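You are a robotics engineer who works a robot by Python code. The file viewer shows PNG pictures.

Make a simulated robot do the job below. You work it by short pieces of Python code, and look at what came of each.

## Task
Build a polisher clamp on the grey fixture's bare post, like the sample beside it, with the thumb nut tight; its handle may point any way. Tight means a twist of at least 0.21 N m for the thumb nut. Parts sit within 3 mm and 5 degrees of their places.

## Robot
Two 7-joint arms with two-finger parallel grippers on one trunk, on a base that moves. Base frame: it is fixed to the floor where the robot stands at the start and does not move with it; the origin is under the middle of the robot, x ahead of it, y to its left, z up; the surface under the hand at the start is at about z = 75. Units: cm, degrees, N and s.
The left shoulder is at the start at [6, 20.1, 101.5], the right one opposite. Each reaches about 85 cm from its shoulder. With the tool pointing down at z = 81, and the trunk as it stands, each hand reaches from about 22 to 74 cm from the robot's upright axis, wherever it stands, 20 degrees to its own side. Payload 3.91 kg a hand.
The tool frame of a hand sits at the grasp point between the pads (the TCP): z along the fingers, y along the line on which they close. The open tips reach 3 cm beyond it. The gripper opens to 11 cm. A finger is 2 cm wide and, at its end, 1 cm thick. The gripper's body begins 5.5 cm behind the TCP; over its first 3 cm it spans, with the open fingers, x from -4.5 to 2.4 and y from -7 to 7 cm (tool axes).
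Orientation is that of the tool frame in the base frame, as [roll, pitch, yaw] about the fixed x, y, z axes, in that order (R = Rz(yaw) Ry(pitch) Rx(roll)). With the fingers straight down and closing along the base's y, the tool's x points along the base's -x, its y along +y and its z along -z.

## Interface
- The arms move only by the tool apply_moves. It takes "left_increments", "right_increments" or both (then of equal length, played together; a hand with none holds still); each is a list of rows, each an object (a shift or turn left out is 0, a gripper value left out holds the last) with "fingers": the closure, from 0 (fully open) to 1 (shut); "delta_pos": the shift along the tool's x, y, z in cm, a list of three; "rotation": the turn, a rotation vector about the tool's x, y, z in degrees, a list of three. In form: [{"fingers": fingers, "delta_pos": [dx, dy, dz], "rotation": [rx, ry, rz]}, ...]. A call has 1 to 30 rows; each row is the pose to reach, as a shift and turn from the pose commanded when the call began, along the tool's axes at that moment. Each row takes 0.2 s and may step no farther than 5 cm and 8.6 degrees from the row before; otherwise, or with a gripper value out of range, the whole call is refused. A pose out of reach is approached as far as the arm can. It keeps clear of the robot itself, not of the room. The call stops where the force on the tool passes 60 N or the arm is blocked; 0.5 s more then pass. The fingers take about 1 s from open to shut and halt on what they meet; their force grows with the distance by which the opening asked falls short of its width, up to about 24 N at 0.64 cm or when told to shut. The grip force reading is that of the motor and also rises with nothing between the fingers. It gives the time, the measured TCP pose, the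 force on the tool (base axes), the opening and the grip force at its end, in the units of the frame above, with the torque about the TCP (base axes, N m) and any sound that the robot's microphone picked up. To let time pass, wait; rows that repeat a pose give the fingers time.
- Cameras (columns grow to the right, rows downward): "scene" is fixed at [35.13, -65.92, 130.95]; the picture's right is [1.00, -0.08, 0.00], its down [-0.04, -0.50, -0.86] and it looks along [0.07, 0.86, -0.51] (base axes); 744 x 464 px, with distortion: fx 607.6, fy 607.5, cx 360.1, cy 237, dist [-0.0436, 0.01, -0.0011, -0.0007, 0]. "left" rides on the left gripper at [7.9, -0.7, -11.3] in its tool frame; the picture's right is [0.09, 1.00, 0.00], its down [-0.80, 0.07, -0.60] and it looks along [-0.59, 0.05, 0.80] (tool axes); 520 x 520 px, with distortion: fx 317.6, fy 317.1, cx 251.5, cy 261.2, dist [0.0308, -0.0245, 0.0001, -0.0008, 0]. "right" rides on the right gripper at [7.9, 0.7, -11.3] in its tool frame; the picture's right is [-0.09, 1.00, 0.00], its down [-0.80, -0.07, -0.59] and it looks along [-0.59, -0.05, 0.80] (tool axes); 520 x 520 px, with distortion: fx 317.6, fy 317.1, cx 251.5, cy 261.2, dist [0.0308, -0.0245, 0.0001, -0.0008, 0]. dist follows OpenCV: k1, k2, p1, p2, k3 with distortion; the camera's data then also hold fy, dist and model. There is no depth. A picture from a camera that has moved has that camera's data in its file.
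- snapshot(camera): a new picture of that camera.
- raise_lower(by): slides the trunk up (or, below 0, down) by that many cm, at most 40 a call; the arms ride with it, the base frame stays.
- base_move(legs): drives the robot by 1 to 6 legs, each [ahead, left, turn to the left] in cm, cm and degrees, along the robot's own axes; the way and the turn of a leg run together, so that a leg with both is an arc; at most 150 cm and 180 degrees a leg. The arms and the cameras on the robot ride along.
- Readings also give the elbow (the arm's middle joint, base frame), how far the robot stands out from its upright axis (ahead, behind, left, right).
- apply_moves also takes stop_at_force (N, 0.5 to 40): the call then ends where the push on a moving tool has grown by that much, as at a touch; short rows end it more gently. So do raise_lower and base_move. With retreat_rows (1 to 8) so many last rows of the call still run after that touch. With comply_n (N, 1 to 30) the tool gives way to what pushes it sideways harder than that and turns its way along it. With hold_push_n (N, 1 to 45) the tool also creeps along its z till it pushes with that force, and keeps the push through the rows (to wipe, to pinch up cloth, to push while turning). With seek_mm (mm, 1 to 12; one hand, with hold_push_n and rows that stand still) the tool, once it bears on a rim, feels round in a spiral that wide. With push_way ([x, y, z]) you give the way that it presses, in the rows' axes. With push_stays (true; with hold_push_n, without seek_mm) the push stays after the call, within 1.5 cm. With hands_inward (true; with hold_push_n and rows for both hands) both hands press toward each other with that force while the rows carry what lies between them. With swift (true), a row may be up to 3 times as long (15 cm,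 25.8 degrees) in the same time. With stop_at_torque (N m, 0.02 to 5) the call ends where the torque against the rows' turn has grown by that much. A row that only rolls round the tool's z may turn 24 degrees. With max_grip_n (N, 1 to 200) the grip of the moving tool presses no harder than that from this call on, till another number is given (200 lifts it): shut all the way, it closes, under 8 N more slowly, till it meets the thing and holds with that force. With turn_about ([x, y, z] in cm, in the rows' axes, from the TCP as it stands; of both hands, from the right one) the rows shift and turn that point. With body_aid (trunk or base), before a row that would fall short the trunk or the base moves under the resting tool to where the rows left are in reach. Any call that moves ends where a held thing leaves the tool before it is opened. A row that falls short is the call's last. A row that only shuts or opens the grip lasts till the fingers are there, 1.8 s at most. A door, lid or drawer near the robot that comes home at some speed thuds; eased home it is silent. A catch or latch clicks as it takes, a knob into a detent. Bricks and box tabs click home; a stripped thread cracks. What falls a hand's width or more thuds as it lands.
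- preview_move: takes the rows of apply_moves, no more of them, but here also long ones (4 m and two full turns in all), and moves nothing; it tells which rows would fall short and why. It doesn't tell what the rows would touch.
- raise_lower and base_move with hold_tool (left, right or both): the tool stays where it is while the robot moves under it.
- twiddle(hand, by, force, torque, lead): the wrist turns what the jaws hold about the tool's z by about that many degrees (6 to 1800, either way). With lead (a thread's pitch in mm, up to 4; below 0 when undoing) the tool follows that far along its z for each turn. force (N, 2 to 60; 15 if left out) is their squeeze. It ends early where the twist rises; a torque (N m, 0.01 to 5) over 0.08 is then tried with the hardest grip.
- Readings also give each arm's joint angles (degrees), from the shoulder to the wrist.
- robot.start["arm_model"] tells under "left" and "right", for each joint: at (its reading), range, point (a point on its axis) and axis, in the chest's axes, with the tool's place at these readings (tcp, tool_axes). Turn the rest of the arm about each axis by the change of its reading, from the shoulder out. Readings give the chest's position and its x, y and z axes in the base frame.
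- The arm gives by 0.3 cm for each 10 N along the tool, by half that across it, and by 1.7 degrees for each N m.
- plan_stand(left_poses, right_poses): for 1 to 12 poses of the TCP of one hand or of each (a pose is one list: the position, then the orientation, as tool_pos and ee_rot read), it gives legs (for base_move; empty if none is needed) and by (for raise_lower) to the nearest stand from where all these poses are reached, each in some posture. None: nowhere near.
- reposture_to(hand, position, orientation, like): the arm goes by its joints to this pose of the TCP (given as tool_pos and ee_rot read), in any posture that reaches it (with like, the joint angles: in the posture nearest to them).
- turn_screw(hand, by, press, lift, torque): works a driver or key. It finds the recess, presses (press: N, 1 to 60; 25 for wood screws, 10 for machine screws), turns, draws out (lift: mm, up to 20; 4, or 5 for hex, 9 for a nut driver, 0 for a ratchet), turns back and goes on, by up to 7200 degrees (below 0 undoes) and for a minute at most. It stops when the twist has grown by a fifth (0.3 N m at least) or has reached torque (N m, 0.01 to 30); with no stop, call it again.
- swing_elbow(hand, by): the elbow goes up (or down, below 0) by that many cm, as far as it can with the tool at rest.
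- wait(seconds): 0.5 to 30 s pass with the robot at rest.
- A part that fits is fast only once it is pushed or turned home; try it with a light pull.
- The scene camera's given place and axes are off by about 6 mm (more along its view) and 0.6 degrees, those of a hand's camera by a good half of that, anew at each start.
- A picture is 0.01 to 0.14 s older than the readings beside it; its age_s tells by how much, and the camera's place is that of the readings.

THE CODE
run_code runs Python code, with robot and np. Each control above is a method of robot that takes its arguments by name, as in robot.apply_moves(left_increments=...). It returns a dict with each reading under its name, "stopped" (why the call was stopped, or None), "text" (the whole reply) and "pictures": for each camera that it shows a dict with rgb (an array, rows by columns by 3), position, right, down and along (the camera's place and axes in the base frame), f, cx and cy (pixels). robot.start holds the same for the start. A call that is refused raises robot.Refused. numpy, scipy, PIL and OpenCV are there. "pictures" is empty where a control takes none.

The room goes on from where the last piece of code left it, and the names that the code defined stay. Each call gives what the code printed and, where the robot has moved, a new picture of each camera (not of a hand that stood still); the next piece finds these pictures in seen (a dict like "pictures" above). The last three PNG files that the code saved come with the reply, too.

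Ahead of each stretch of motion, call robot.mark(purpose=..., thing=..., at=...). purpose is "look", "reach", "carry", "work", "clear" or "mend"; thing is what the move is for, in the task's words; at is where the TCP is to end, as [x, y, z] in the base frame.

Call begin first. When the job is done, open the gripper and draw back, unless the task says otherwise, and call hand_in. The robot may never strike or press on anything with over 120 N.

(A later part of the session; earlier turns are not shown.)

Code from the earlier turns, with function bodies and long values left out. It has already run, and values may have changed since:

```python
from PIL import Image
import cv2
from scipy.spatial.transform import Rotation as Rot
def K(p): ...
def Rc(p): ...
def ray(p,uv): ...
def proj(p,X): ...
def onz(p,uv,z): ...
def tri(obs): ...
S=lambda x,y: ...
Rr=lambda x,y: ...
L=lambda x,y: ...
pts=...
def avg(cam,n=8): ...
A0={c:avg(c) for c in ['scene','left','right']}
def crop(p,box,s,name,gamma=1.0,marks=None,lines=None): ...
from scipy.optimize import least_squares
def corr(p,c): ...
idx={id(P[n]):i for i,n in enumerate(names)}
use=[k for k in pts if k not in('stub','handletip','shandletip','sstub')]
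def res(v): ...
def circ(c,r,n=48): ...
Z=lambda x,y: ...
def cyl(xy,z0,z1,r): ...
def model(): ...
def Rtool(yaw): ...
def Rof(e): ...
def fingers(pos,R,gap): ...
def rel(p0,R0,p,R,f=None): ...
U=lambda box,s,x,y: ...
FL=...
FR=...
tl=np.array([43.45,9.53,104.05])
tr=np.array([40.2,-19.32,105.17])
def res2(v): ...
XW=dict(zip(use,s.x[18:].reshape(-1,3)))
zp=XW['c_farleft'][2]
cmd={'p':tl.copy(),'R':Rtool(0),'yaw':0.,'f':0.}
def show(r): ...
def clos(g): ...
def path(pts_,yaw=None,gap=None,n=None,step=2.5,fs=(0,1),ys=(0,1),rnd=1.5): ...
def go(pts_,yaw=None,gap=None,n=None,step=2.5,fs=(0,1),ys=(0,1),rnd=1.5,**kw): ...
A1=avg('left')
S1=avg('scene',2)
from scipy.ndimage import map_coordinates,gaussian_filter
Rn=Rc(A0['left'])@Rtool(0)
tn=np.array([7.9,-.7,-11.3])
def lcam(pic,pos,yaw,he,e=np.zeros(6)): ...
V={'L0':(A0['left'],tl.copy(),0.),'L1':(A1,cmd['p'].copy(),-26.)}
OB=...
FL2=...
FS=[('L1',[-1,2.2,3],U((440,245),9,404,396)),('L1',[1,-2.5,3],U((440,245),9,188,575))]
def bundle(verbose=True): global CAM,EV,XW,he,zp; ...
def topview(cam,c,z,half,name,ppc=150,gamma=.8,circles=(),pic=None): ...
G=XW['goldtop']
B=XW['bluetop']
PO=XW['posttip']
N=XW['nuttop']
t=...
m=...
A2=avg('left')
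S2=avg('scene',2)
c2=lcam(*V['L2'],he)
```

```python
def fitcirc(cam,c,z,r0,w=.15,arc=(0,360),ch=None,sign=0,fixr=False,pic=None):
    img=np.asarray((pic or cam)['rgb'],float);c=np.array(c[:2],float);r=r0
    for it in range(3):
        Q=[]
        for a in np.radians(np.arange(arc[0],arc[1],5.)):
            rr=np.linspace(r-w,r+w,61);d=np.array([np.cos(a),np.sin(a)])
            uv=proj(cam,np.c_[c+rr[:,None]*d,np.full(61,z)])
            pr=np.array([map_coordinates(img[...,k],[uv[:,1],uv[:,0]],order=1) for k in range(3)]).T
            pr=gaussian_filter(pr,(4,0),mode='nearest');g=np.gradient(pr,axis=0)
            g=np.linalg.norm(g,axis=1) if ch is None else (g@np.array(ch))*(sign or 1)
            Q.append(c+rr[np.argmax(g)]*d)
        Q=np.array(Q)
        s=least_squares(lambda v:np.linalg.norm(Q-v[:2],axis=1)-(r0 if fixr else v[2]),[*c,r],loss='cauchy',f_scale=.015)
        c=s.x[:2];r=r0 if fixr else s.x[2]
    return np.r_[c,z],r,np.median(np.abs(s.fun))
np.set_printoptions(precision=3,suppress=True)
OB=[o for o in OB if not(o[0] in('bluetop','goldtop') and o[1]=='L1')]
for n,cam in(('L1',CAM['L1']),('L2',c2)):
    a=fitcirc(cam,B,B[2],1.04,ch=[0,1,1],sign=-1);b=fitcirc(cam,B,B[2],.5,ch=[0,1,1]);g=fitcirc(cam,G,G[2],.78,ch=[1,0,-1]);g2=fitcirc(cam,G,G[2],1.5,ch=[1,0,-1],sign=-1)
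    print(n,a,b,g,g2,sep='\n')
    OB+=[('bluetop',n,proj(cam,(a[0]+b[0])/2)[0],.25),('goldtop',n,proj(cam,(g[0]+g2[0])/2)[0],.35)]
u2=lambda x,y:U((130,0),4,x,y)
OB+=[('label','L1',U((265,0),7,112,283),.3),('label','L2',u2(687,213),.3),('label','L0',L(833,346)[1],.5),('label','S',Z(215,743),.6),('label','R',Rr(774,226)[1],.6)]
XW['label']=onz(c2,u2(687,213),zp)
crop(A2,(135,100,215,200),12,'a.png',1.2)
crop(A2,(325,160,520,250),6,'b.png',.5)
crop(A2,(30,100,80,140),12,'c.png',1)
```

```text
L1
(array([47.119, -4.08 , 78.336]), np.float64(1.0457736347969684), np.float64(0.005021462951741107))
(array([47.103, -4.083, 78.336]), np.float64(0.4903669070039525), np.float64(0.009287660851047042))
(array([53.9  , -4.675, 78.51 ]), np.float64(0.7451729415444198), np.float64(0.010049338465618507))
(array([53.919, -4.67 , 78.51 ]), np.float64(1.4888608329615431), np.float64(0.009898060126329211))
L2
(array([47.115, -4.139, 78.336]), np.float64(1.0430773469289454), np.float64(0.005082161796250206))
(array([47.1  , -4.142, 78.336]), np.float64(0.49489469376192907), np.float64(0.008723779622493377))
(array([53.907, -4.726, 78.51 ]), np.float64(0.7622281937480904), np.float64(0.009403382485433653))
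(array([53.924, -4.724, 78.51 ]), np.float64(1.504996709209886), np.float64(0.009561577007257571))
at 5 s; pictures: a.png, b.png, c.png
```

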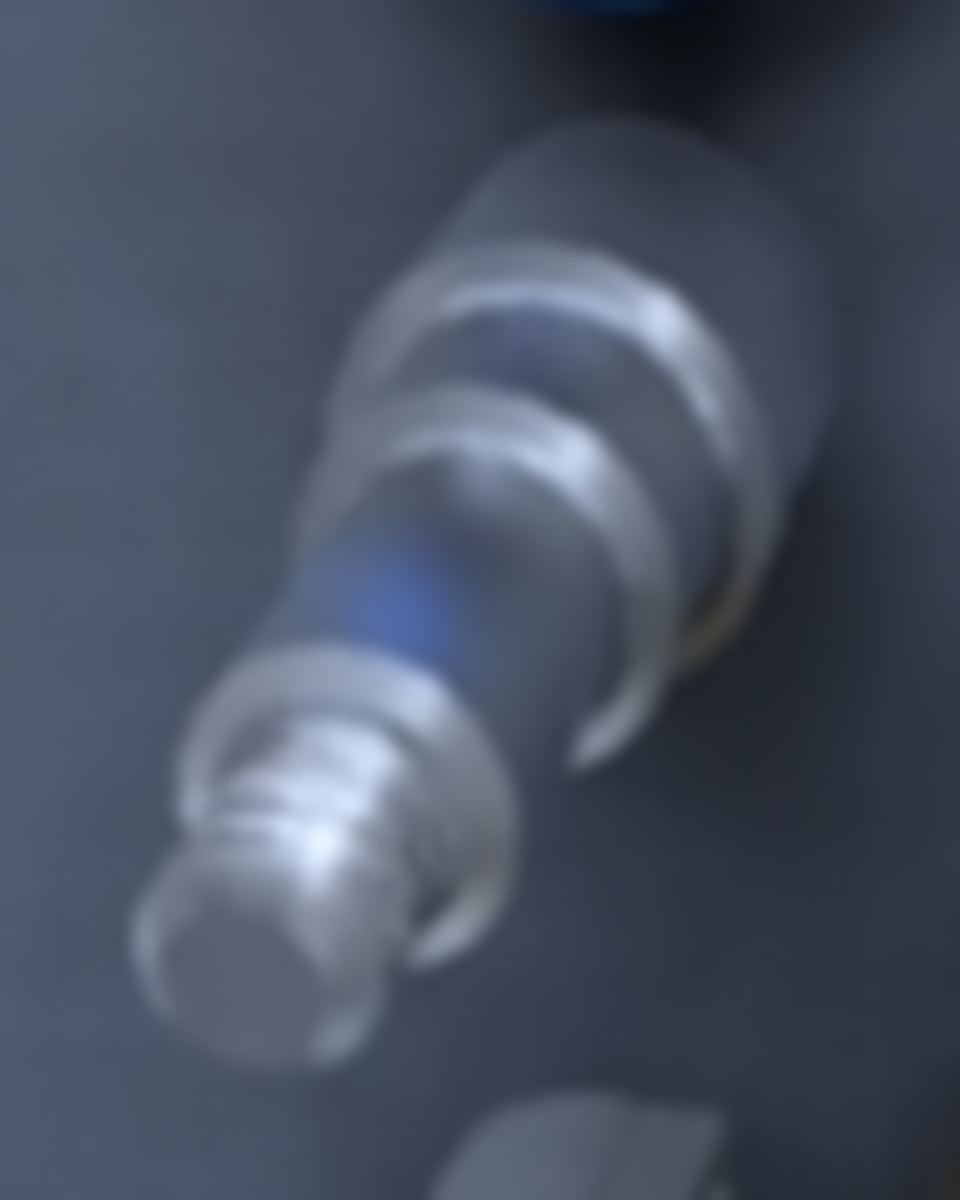

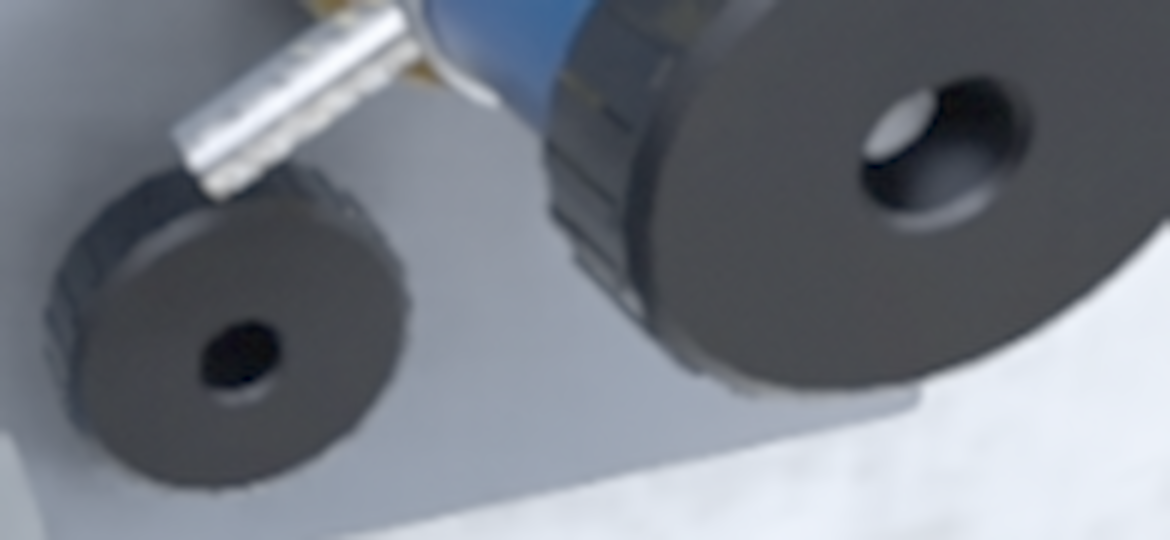

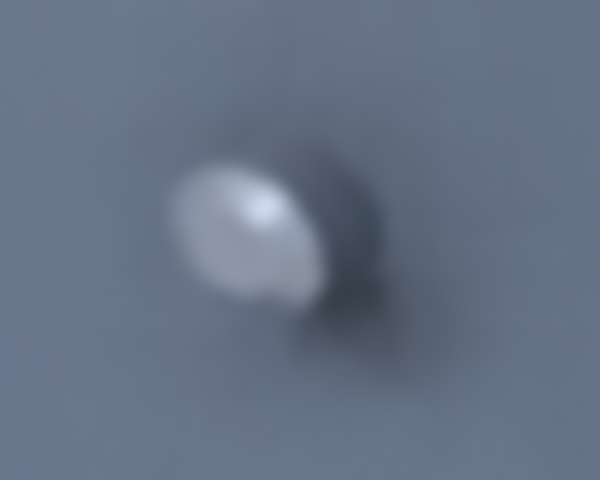

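```python
OB+=[('posttip','L2',U((135,100),12,240,992),.3),('nuttop','L2',U((325,160),6,241,362),.4),('samplenut','L2',U((325,160),6,948,153),.5),('c_farright','L2',U((325,160),6,918,405),.5),('pin1','L2',U((30,100),12,240,240),.8),('sstub','L2',U((325,160),6,190,166),.8)]
bundle()
G=XW['goldtop'];B=XW['bluetop'];PO=XW['posttip'];N=XW['nuttop']
c2=CAM['L2']
for z,r0 in((zp,.74),(zp+2.0,.74),(zp+3.2,.58),(zp+5.2,.44)):
    print(z-zp,fitcirc(c2,PO,z,r0,w=.08,arc=(30,210)),fitcirc(c2,PO,z,r0,w=.08,arc=(30,210),fixr=True)[0])
print(np.linalg.norm((PO-B)[:2]))
t=[topview(c2,PO,z,1.5,None,gamma=1.1,circles=[(PO[0],PO[1],r_)]) for z,r_ in((zp,.74),(zp+2.,.74),(zp+3.2,.58),(zp+5.2,.44))]
Image.fromarray(np.vstack([np.hstack(t[:2]),np.hstack(t[2:])])).save('a.png')
topview(c2,(PO+B)/2,zp+1.95,3,'b.png',circles=[(PO[0],PO[1],1.5),(PO[0],PO[1],.74),(B[0],B[1],1.1)]);
```

```text
cost 30.38355754751817 he [ 0.53   0.33  -0.131 -0.025 -0.093 -0.027] fing [-0.03   0.087] zp 76.30026081238039
[[ 0.006 -0.018 -0.01  -0.033  0.032  0.019]
 [-0.003 -0.     0.027  0.004 -0.025 -0.007]
 [ 0.002  0.027 -0.012  0.033 -0.016 -0.048]]
bluetop [47.105 -4.099 78.331] [('S', [0.4, 0.4]), ('R', [0.1, 0.5]), ('L0', [0.4, 0.3]), ('L1', [0.1, -0.0]), ('L2', [-0.1, -0.1])]
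c_farleft [46.037  8.362 76.299] [('S', [-0.2, -0.0]), ('R', [-0.0, -0.4]), ('L0', [-0.1, 0.5])]
c_farright [59.853  7.171 76.293] [('S', [-0.1, 0.1]), ('L0', [-0.2, -0.5]), ('L1', [0.1, 0.1]), ('L2', [0.2, 0.3])]
c_nearleft [ 43.877 -17.337  76.298] [('S', [0.1, 0.1]), ('R', [0.2, 0.2]), ('L0', [-0.1, -0.2])]
c_nearright [ 57.664 -18.545  76.312] [('S', [0.1, 0.1]), ('R', [-0.1, 0.1]), ('L0', [0.2, -0.1]), ('L1', [0.0, -0.1])]
goldtop [53.911 -4.693 78.517] [('S', [-0.3, 0.2]), ('L1', [0.1, 0.0]), ('L2', [-0.0, 0.1])]
handletip [ 53.176 -16.456  78.27 ] [('L1', [0.3, 0.4]), ('S', [-0.6, -0.3]), ('R', [-0.5, -0.6]), ('L0', [-0.2, -0.8])]
label [48.458  0.193 76.48 ] [('L1', [0.2, -0.1]), ('L2', [-0.0, 0.1]), ('L0', [-0.3, -0.4]), ('S', [-0.2, -0.4]), ('R', [-0.3, -0.7])]
nuttop [56.028  1.111 77.915] [('S', [0.1, -0.3]), ('L1', [-0.1, 0.3]), ('L2', [-0.0, -0.3])]
pin1 [ 46.876 -10.672  76.818] [('S', [-0.0, -0.1]), ('R', [0.1, -0.1]), ('L0', [0.0, -0.3]), ('L1', [-0.2, 0.3]), ('L2', [0.5, -0.4])]
pin2 [ 47.44  -15.953  76.88 ] [('S', [-0.1, -0.1]), ('R', [-0.2, -0.1]), ('L0', [0.3, 0.2]), ('L1', [-0.1, 0.0])]
pin3 [56.589 -2.533 76.939] [('S', [0.3, -0.1]), ('L0', [-0.1, -0.1]), ('L1', [-0.0, -0.2])]
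posttip [49.356 -5.365 82.705] [('S', [0.3, 0.1]), ('L0', [-0.8, 0.6]), ('L1', [-0.1, -0.4]), ('L2', [0.1, -0.1])]
ring [ 55.853 -10.924  78.783] [('S', [-0.2, 0.0]), ('R', [-0.1, -0.2]), ('L0', [0.0, 0.4])]
samplenut [52.589  3.387 83.231] [('S', [-0.2, 0.1]), ('R', [0.3, 0.3]), ('L0', [0.4, -0.4]), ('L1', [-0.1, -0.1]), ('L2', [-0.1, 0.2])]
shandletip [50.398  9.136 79.317] [('L1', [0.2, 0.0]), ('S', [0.3, -0.2]), ('R', [-0.7, -0.2]), ('L0', [-0.3, -0.6])]
sstub [53.472  0.792 79.289] [('L1', [-0.5, -0.0]), ('S', [0.0, 0.3]), ('R', [-0.6, 0.2]), ('L0', [0.1, -0.8]), ('L2', [0.5, 0.1])]
stub [57.115 -8.425 78.352] [('L1', [0.2, 0.2]), ('S', [-0.5, -0.3]), ('R', [-0.7, -0.5])]
0.0 (array([49.365, -5.397, 76.3  ]), np.float64(0.750558739572214), np.float64(0.005279528271270539)) [49.356 -5.389 76.3  ]
2.0 (array([49.356, -5.373, 78.3  ]), np.float64(0.7521560131277029), np.float64(0.005502377523569635)) [49.349 -5.36  78.3  ]
3.200000000000003 (array([49.354, -5.367, 79.5  ]), np.float64(0.6018795571431431), np.float64(0.005639744026202875)) [49.339 -5.346 79.5  ]
5.200000000000003 (array([49.347, -5.358, 81.5  ]), np.float64(0.455035190934933), np.float64(0.003996296905584479)) [49.34  -5.342 81.5  ]
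2.582872896887521
at 5 s; pictures: a.png, b.png
```

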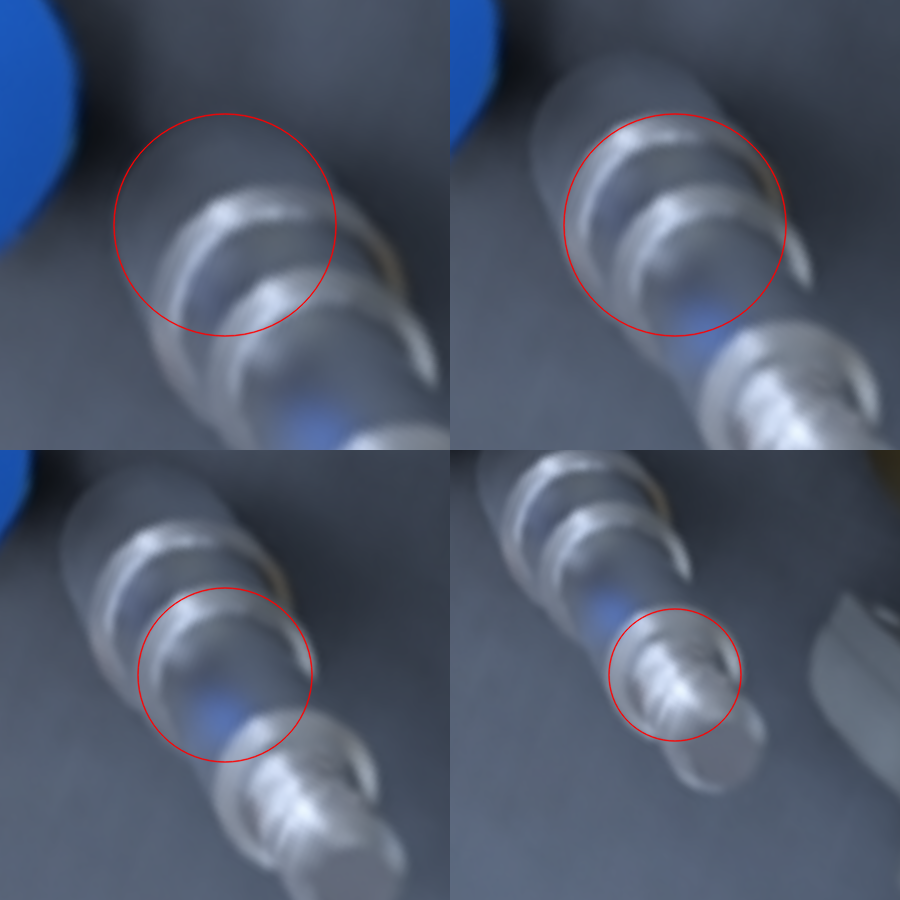

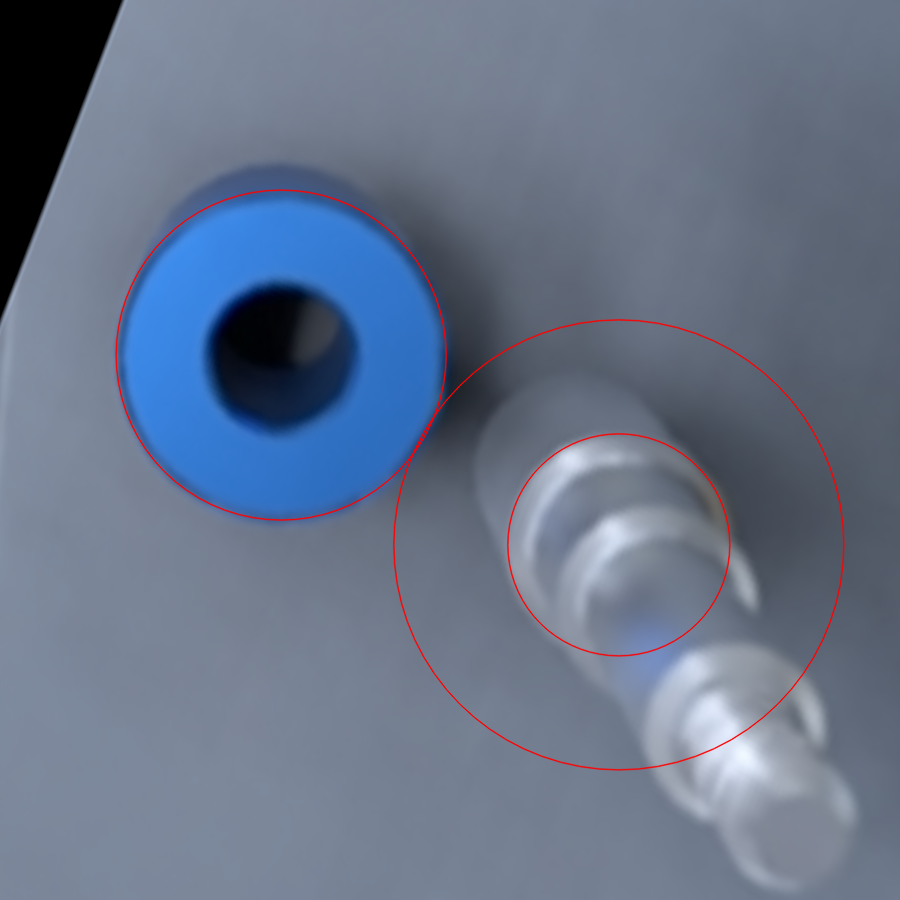

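```python
def grip(gap,**kw):
    r=robot.apply_moves(left_increments=[{'fingers':clos(gap)}],**kw);cmd['f']=clos(gap);show(r);return r
r=grip(0)
A3=avg('left');c3=lcam(A3,cmd['p'],-26.,he)
def inhand(X): return Rtool(cmd['yaw']).T@(np.array(X)-cmd['p'])
a=fitcirc(c3,B,B[2],1.04,ch=[0,1,1],sign=-1);g=fitcirc(c3,G,G[2],.78,ch=[1,0,-1]);g2=fitcirc(c3,G,G[2],1.5,ch=[1,0,-1],sign=-1)
print(a,g,g2,inhand(g[0]),inhand(g2[0]),sep='\n')
```

```text
stopped: None | t 6.1 pos [53.93, -4.62, 79.99] rot [179.8, -0.3, 153.9] F [-0.6, 0.8, 0.8] T [0.08, 0.02, -0.02] gap 2.91 gf 23.7 j [-23.7, 67.5, 3.7, 68.0, -26.2, 56.7, 16.2]
(array([47.12 , -4.135, 78.331]), np.float64(1.0462904376811788), np.float64(0.005002013771412628))
(array([53.948, -4.699, 78.517]), np.float64(0.7796227822493998), np.float64(0.014006670895207018))
(array([53.942, -4.683, 78.517]), np.float64(1.5073479663846117), np.float64(0.009740174773413823))
[-0.015 -0.014  1.583]
[-0.003 -0.001  1.583]
at 6 s; pictures: scene, left
```

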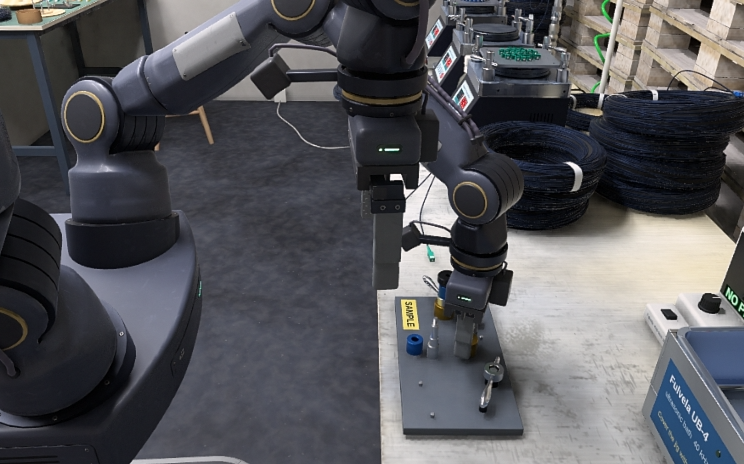

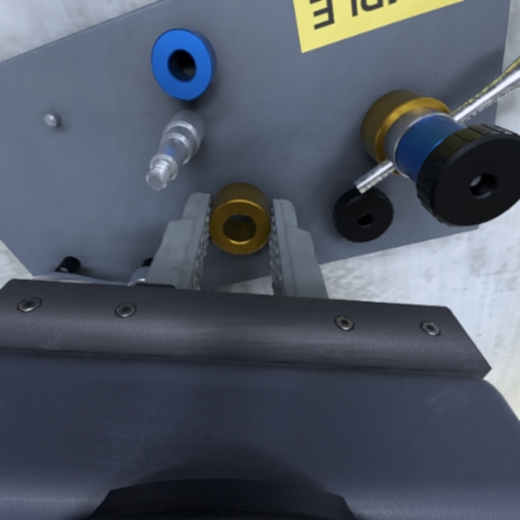

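```python
robot.mark(purpose='carry',thing='gold collar',at=[49.37,-5.39,80.1])
T=np.array([49.36,-5.39])
r=go([[53.94,-4.68,88.3],[*T,88.3],[*T,84.2]],step=2.0,rnd=1.6)
A4=avg('left');S4=avg('scene',2);c4=lcam(A4,cmd['p'],-26.,he)
zt=cmd['p'][2]-1.583
a=fitcirc(c4,B,B[2],1.04,ch=[0,1,1],sign=-1);g2=fitcirc(c4,T,zt,1.5,ch=[1,0,-1],sign=-1)
print(a,B,g2,inhand(g2[0]),sep='\n')
crop(A4,(170,90,310,290),6,'a.png',.8,lines=[proj(c4,circ(PO,.2)),proj(c4,circ([*T,zt],1.5)),proj(c4,circ(B,1.1))])
crop(S4,(400,270,490,370),10,'b.png',.7)
```

```text
stopped: None | t 8.8 pos [49.52, -5.42, 84.2] rot [179.8, -0.3, 153.9] F [0.7, 0.2, -1.0] T [0.01, 0.0, 0.03] gap 2.91 gf 23.8 j [-27.9, 59.3, 3.7, 78.4, -25.2, 55.9, 20.8]
cmd [49.36 -5.39 84.2 ]
(array([47.155, -3.988, 78.331]), np.float64(1.0908957843593177), np.float64(0.01516503163572458))
[47.105 -4.099 78.331]
(array([49.354, -5.397, 82.617]), np.float64(1.503166334680456), np.float64(0.009954196173982743))
[ 0.003 -0.009  1.583]
at 9 s; pictures: scene, left, a.png, b.png
```

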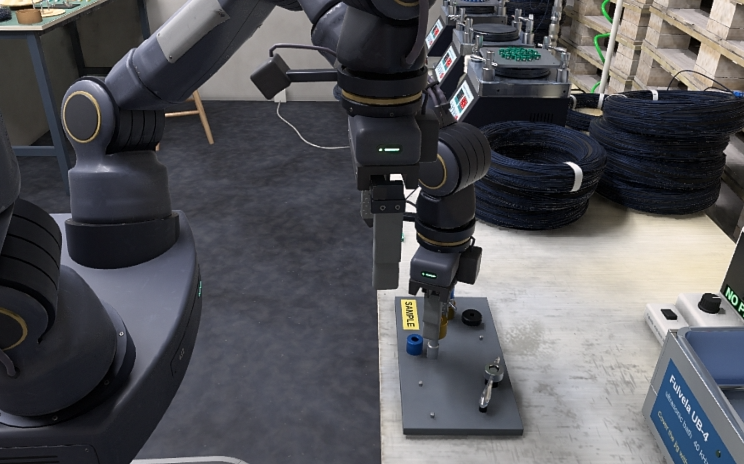

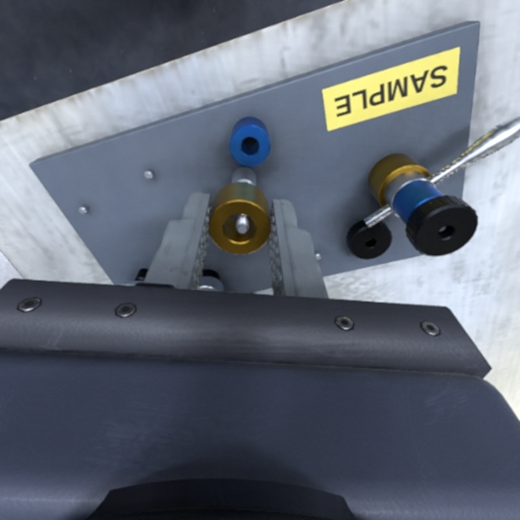

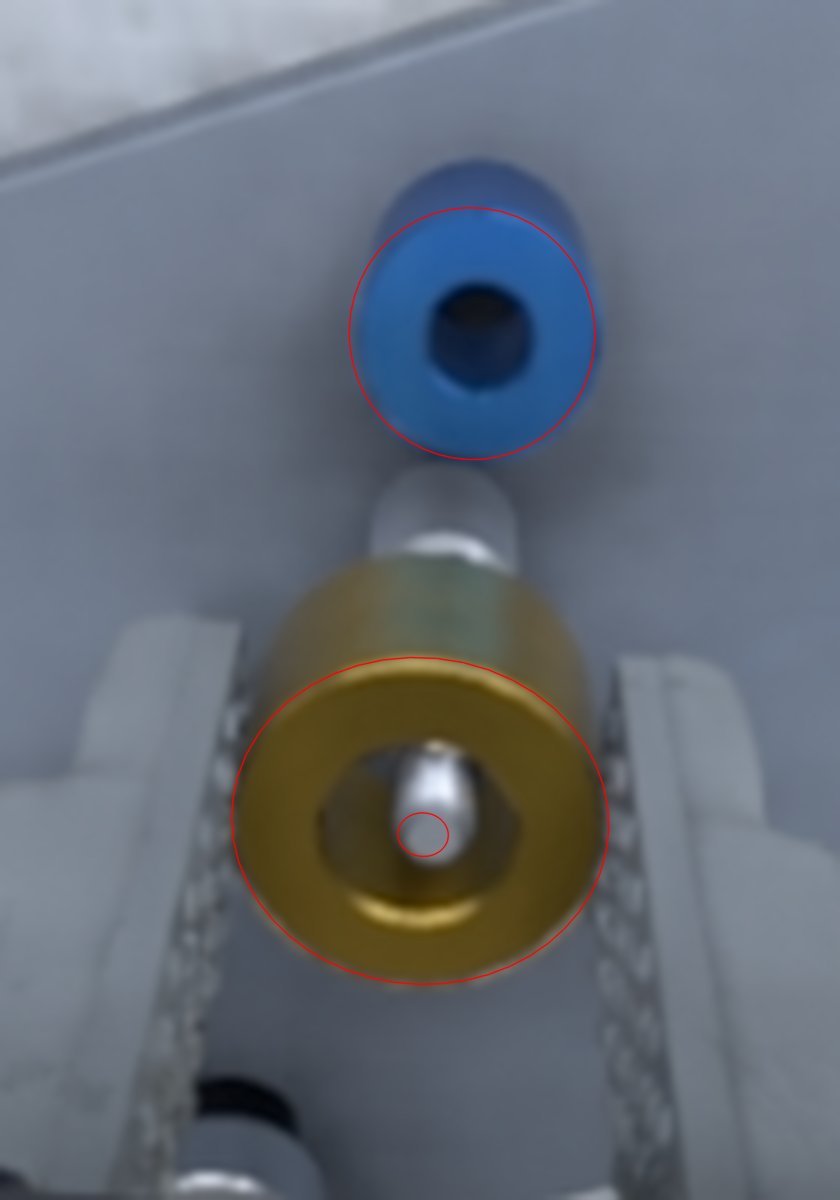

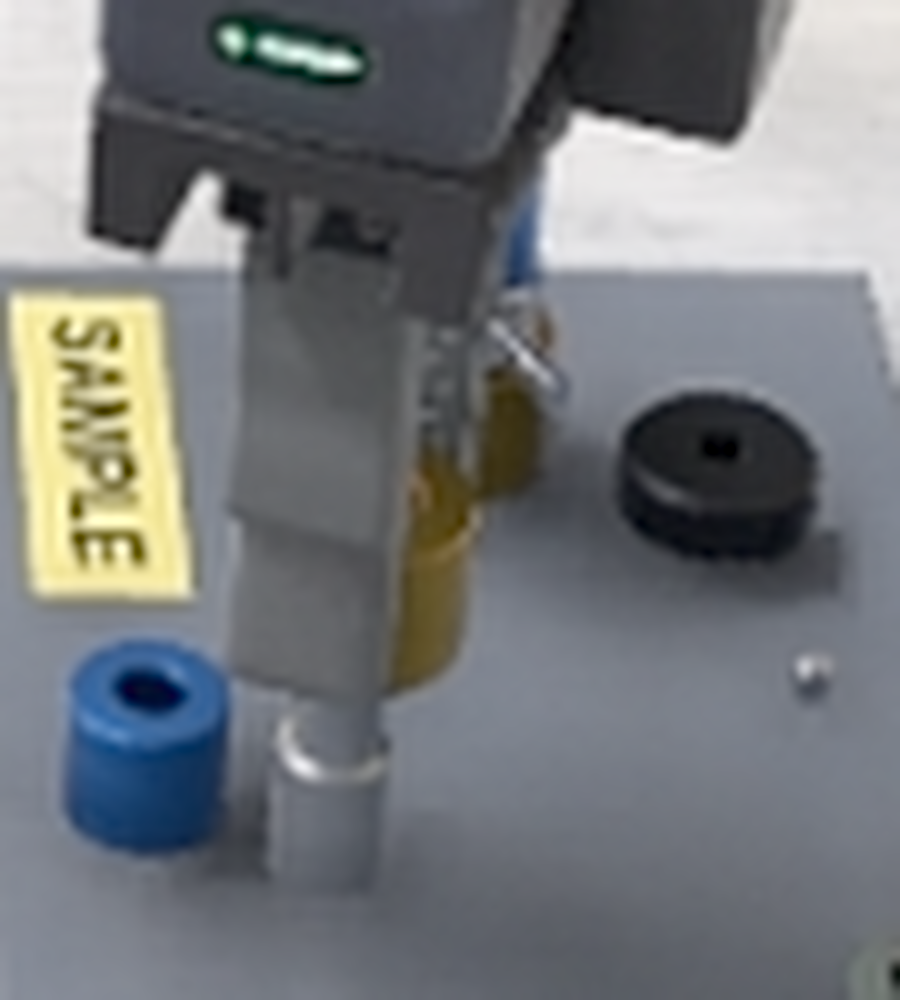

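```python
print(onz(c4,U((170,90),6,426,838),PO[2]),fitcirc(c4,PO,zp,.75,w=.12,arc=(70,240),fixr=True),fitcirc(c4,B,B[2],.48,ch=[0,1,1]))
T=np.array([49.40,-5.35])
r=go([[*T,83.5],[*T,80.05]],n=12,stop_at_force=8)
A5=avg('left');S5=avg('scene',2);c5=lcam(A5,cmd['p'],-26.,he)
print(fitcirc(c5,B,B[2],.48,ch=[0,1,1]))
crop(A5,(170,90,310,290),6,'a.png',.8,lines=[proj(c5,circ(PO,.2)),proj(c5,circ(B,1.1))])
crop(S5,(400,270,490,370),10,'b.png',.7)
```

```text
[49.397 -5.352 82.705] (array([49.428, -5.328, 76.3  ]), 0.75, np.float64(0.008024584066827656)) (array([47.123, -4.024, 78.331]), np.float64(0.4781553866048044), np.float64(0.005232216506311144))
stopped: None | t 11.5 pos [49.36, -5.33, 80.13] rot [179.8, -0.4, 153.9] F [0.4, 0.2, -0.1] T [0.0, 0.0, -0.02] gap 2.91 gf 24.5 j [-26.3, 63.4, 3.8, 78.9, -27.5, 51.4, 22.2]
cmd [49.4  -5.35 80.05]
(array([47.123, -4.075, 78.331]), np.float64(0.47910740144469915), np.float64(0.005731883056905945))
at 11 s; pictures: scene, left, a.png, b.png
```

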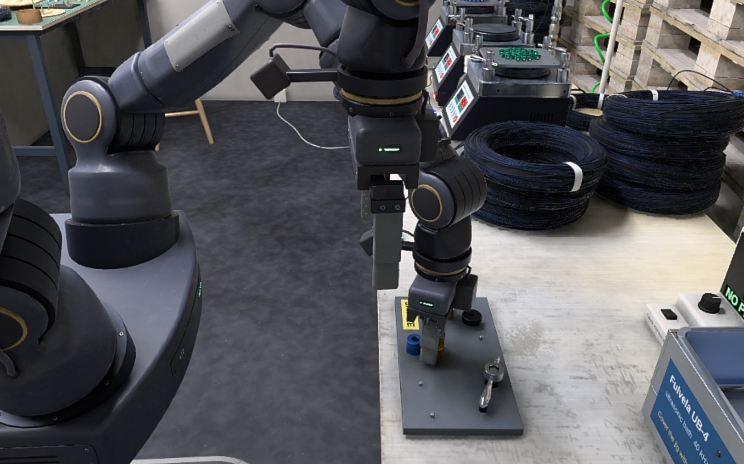

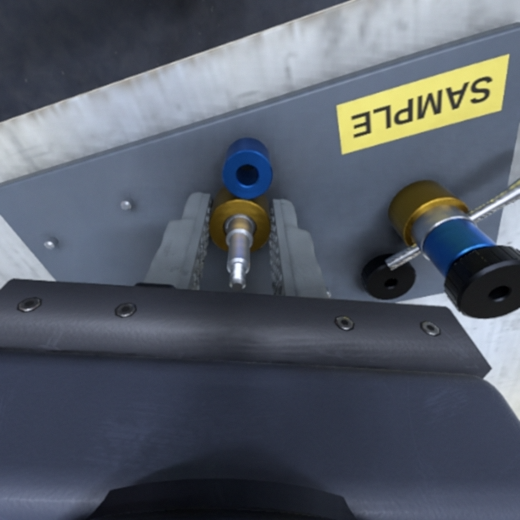

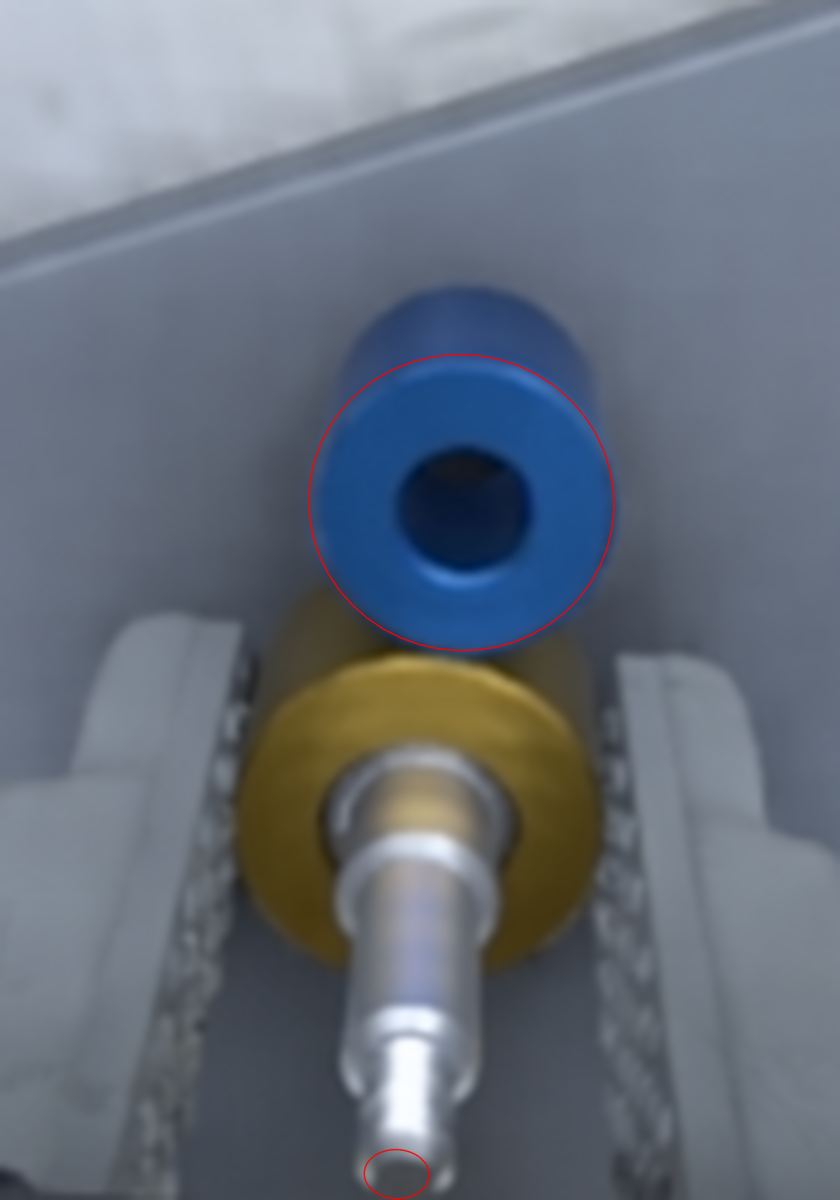

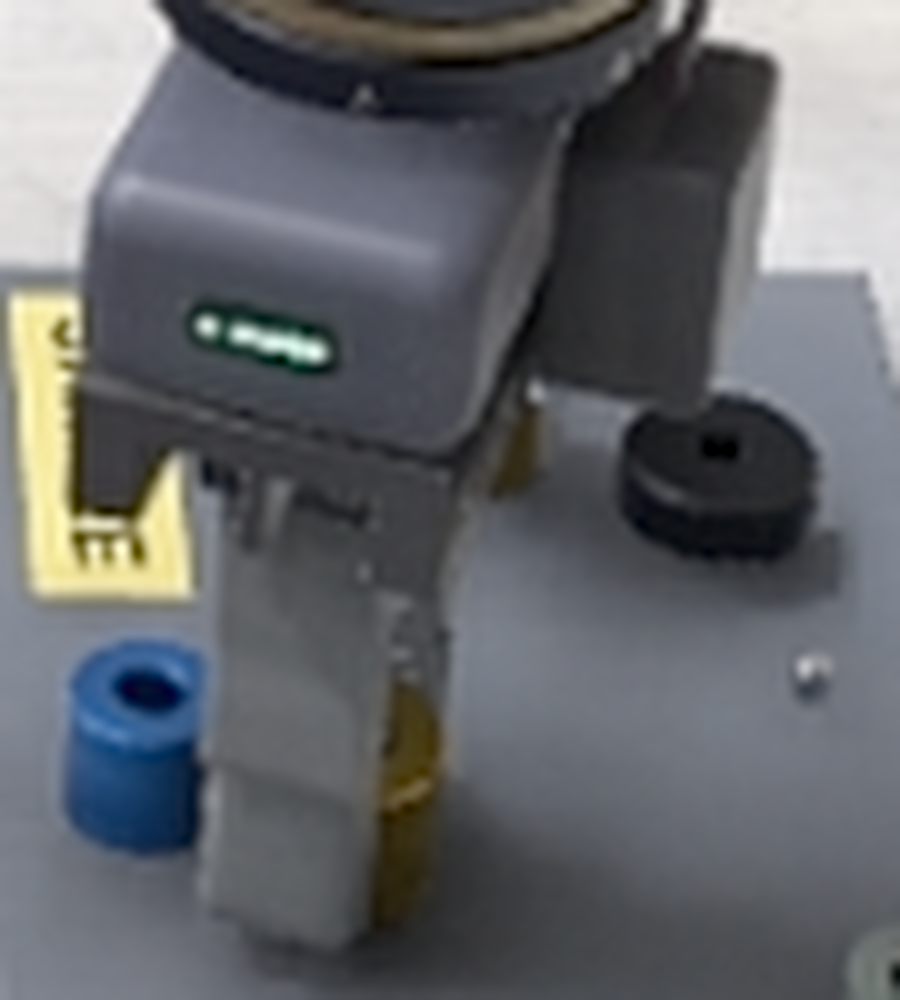

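```python
V['L4']=(A4,np.array([49.36,-5.39,84.2]),-26.)
robot.mark(purpose='clear',thing='gold collar',at=[49.4,-5.35,80.05])
r=grip(4.0)
robot.mark(purpose='reach',thing='handle',at=[55.87,-10.92,80.85])
r=go([[*T,87.6],[55.87,-10.92,87.6],[55.87,-10.92,83.8]],yaw=-116.1,ys=(.2,1),step=2.2,rnd=1.8)
A6=avg('left');S6=avg('scene',2);V['L6']=(A6,cmd['p'].copy(),-116.1);c6=lcam(*V['L6'],he)
H=XW['ring']
crop(A6,(170,110,310,300),6,'a.png',.8,lines=[proj(c6,circ(H,1.2)),proj(c6,circ(H,.62))],marks=proj(c6,[XW['stub'],XW['handletip']]))
crop(A6,(100,0,520,300),3,'b.png',.8,marks=proj(c6,list(XW.values())))
```

```text
stopped: None | t 12.0 pos [49.41, -5.42, 79.96] rot [-179.8, -0.2, 153.9] F [-0.9, 0.1, 1.1] T [0.02, 0.01, 0.02] gap 4.02 gf 0.0 j [-26.0, 63.4, 4.0, 79.0, -27.4, 51.0, 22.0]
stopped: None | t 16.7 pos [55.86, -10.77, 83.84] rot [-179.6, -0.1, 63.9] F [0.1, -0.3, 0.0] T [-0.01, -0.01, -0.04] gap 4.02 gf 0.1 j [-22.6, 74.8, 21.2, 51.0, -40.0, 72.2, -67.5]
cmd [ 55.87 -10.92  83.8 ]
at 17 s; pictures: scene, left, a.png, b.png
```

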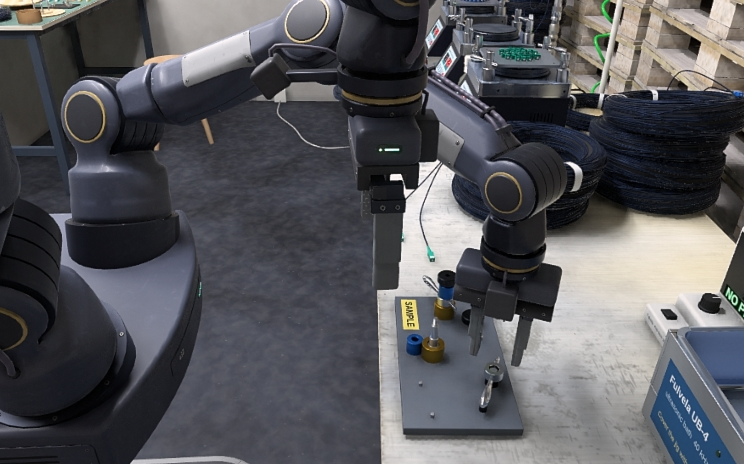

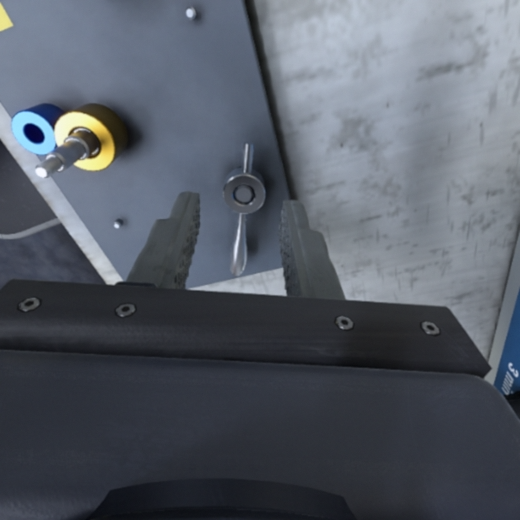

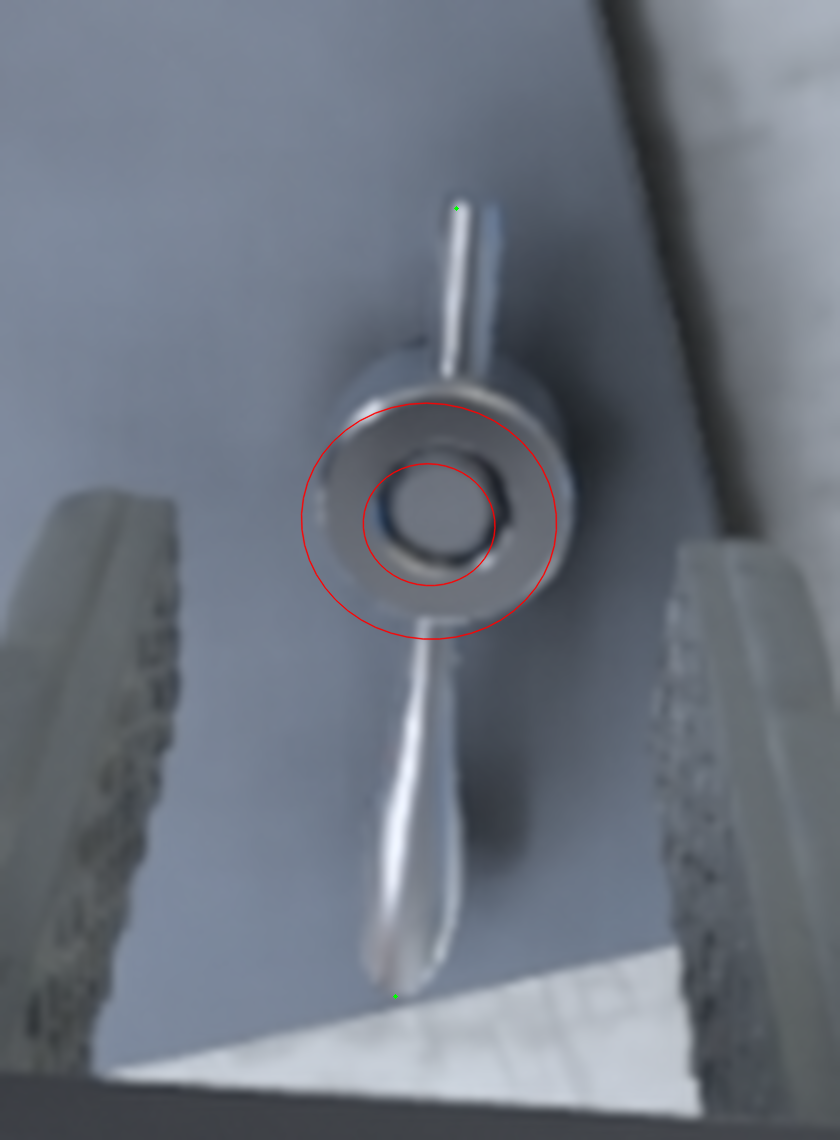

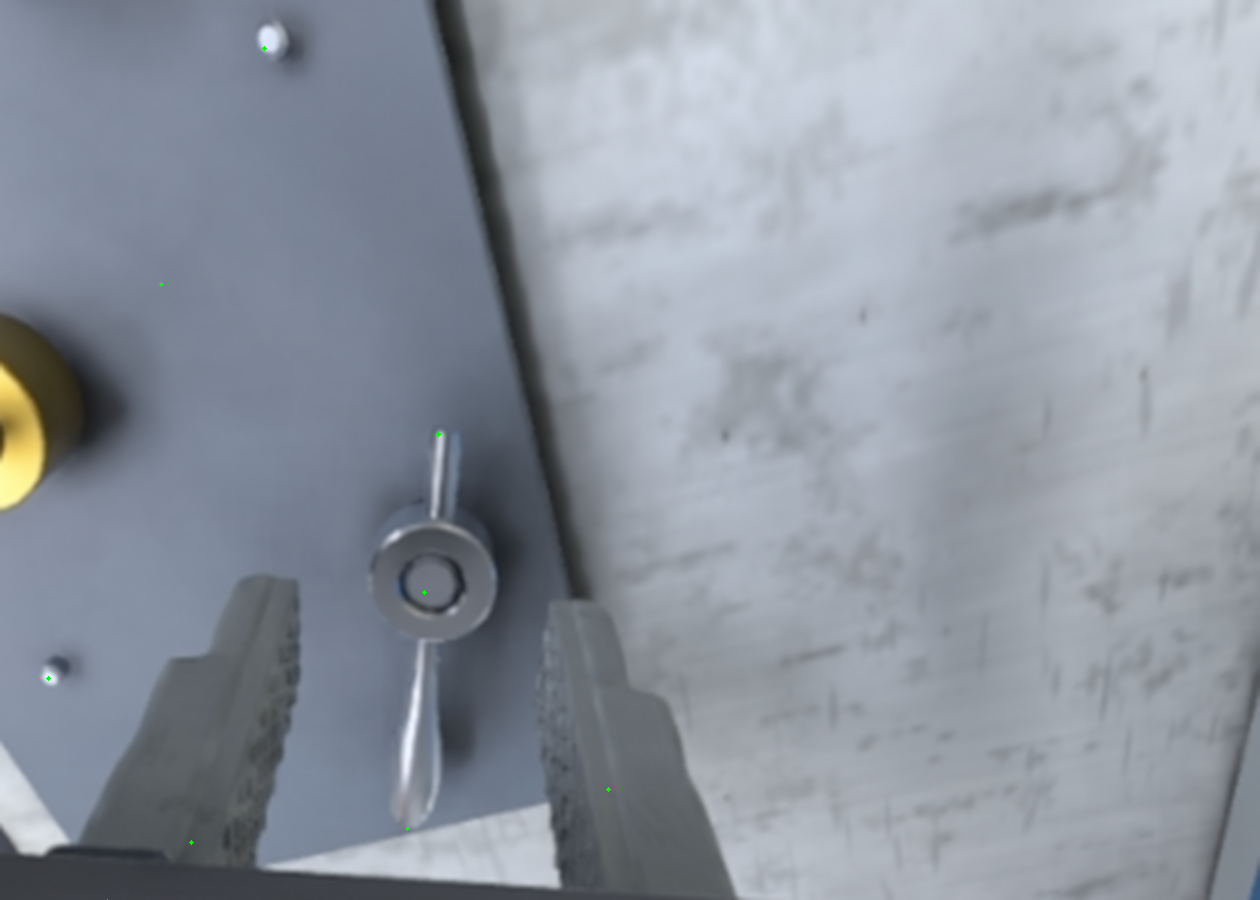

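```python
def lcam(pic,pos,yaw,he,e=np.zeros(6)):
    Rm=Rc(pic).T@Rn   # measured tool orientation
    Rt=Rot.from_rotvec(np.radians(e[3:])).as_matrix()@Rm
    q=dict(pic);q['position']=np.array(pos)+e[:3]+Rt@tn
    q['right'],q['down'],q['along']=Rn@Rt.T
    q['Rt']=Rt;q['tcp']=np.array(pos)+e[:3]
    return corr(q,he)
for n,(pic,pos,yaw) in V.items():
    Rm=Rc(pic).T@Rn
    print(n,np.degrees(Rot.from_matrix(Rm@Rtool(yaw).T).as_rotvec()),pic['position']-Rm@tn-pos)
crop(A6,(0,90,140,240),7,'a.png',.9)
crop(A6,(210,135,280,225),12,'b.png',.9)
crop(A4,(20,140,170,230),7,'c.png',.9)
```

```text
L0 [0. 0. 0.] [-0.06 -0.   -0.08]
L1 [ 0.038  0.104 -0.07 ] [ 0.193 -0.016 -0.035]
L2 [ 0.137  0.087 -0.176] [0.151 0.08  0.012]
L4 [ 0.186  0.244 -0.061] [ 0.016 -0.005 -0.031]
L6 [ 0.232  0.249 -0.196] [-0.061 -0.017  0.023]
at 17 s; pictures: a.png, b.png, c.png
```

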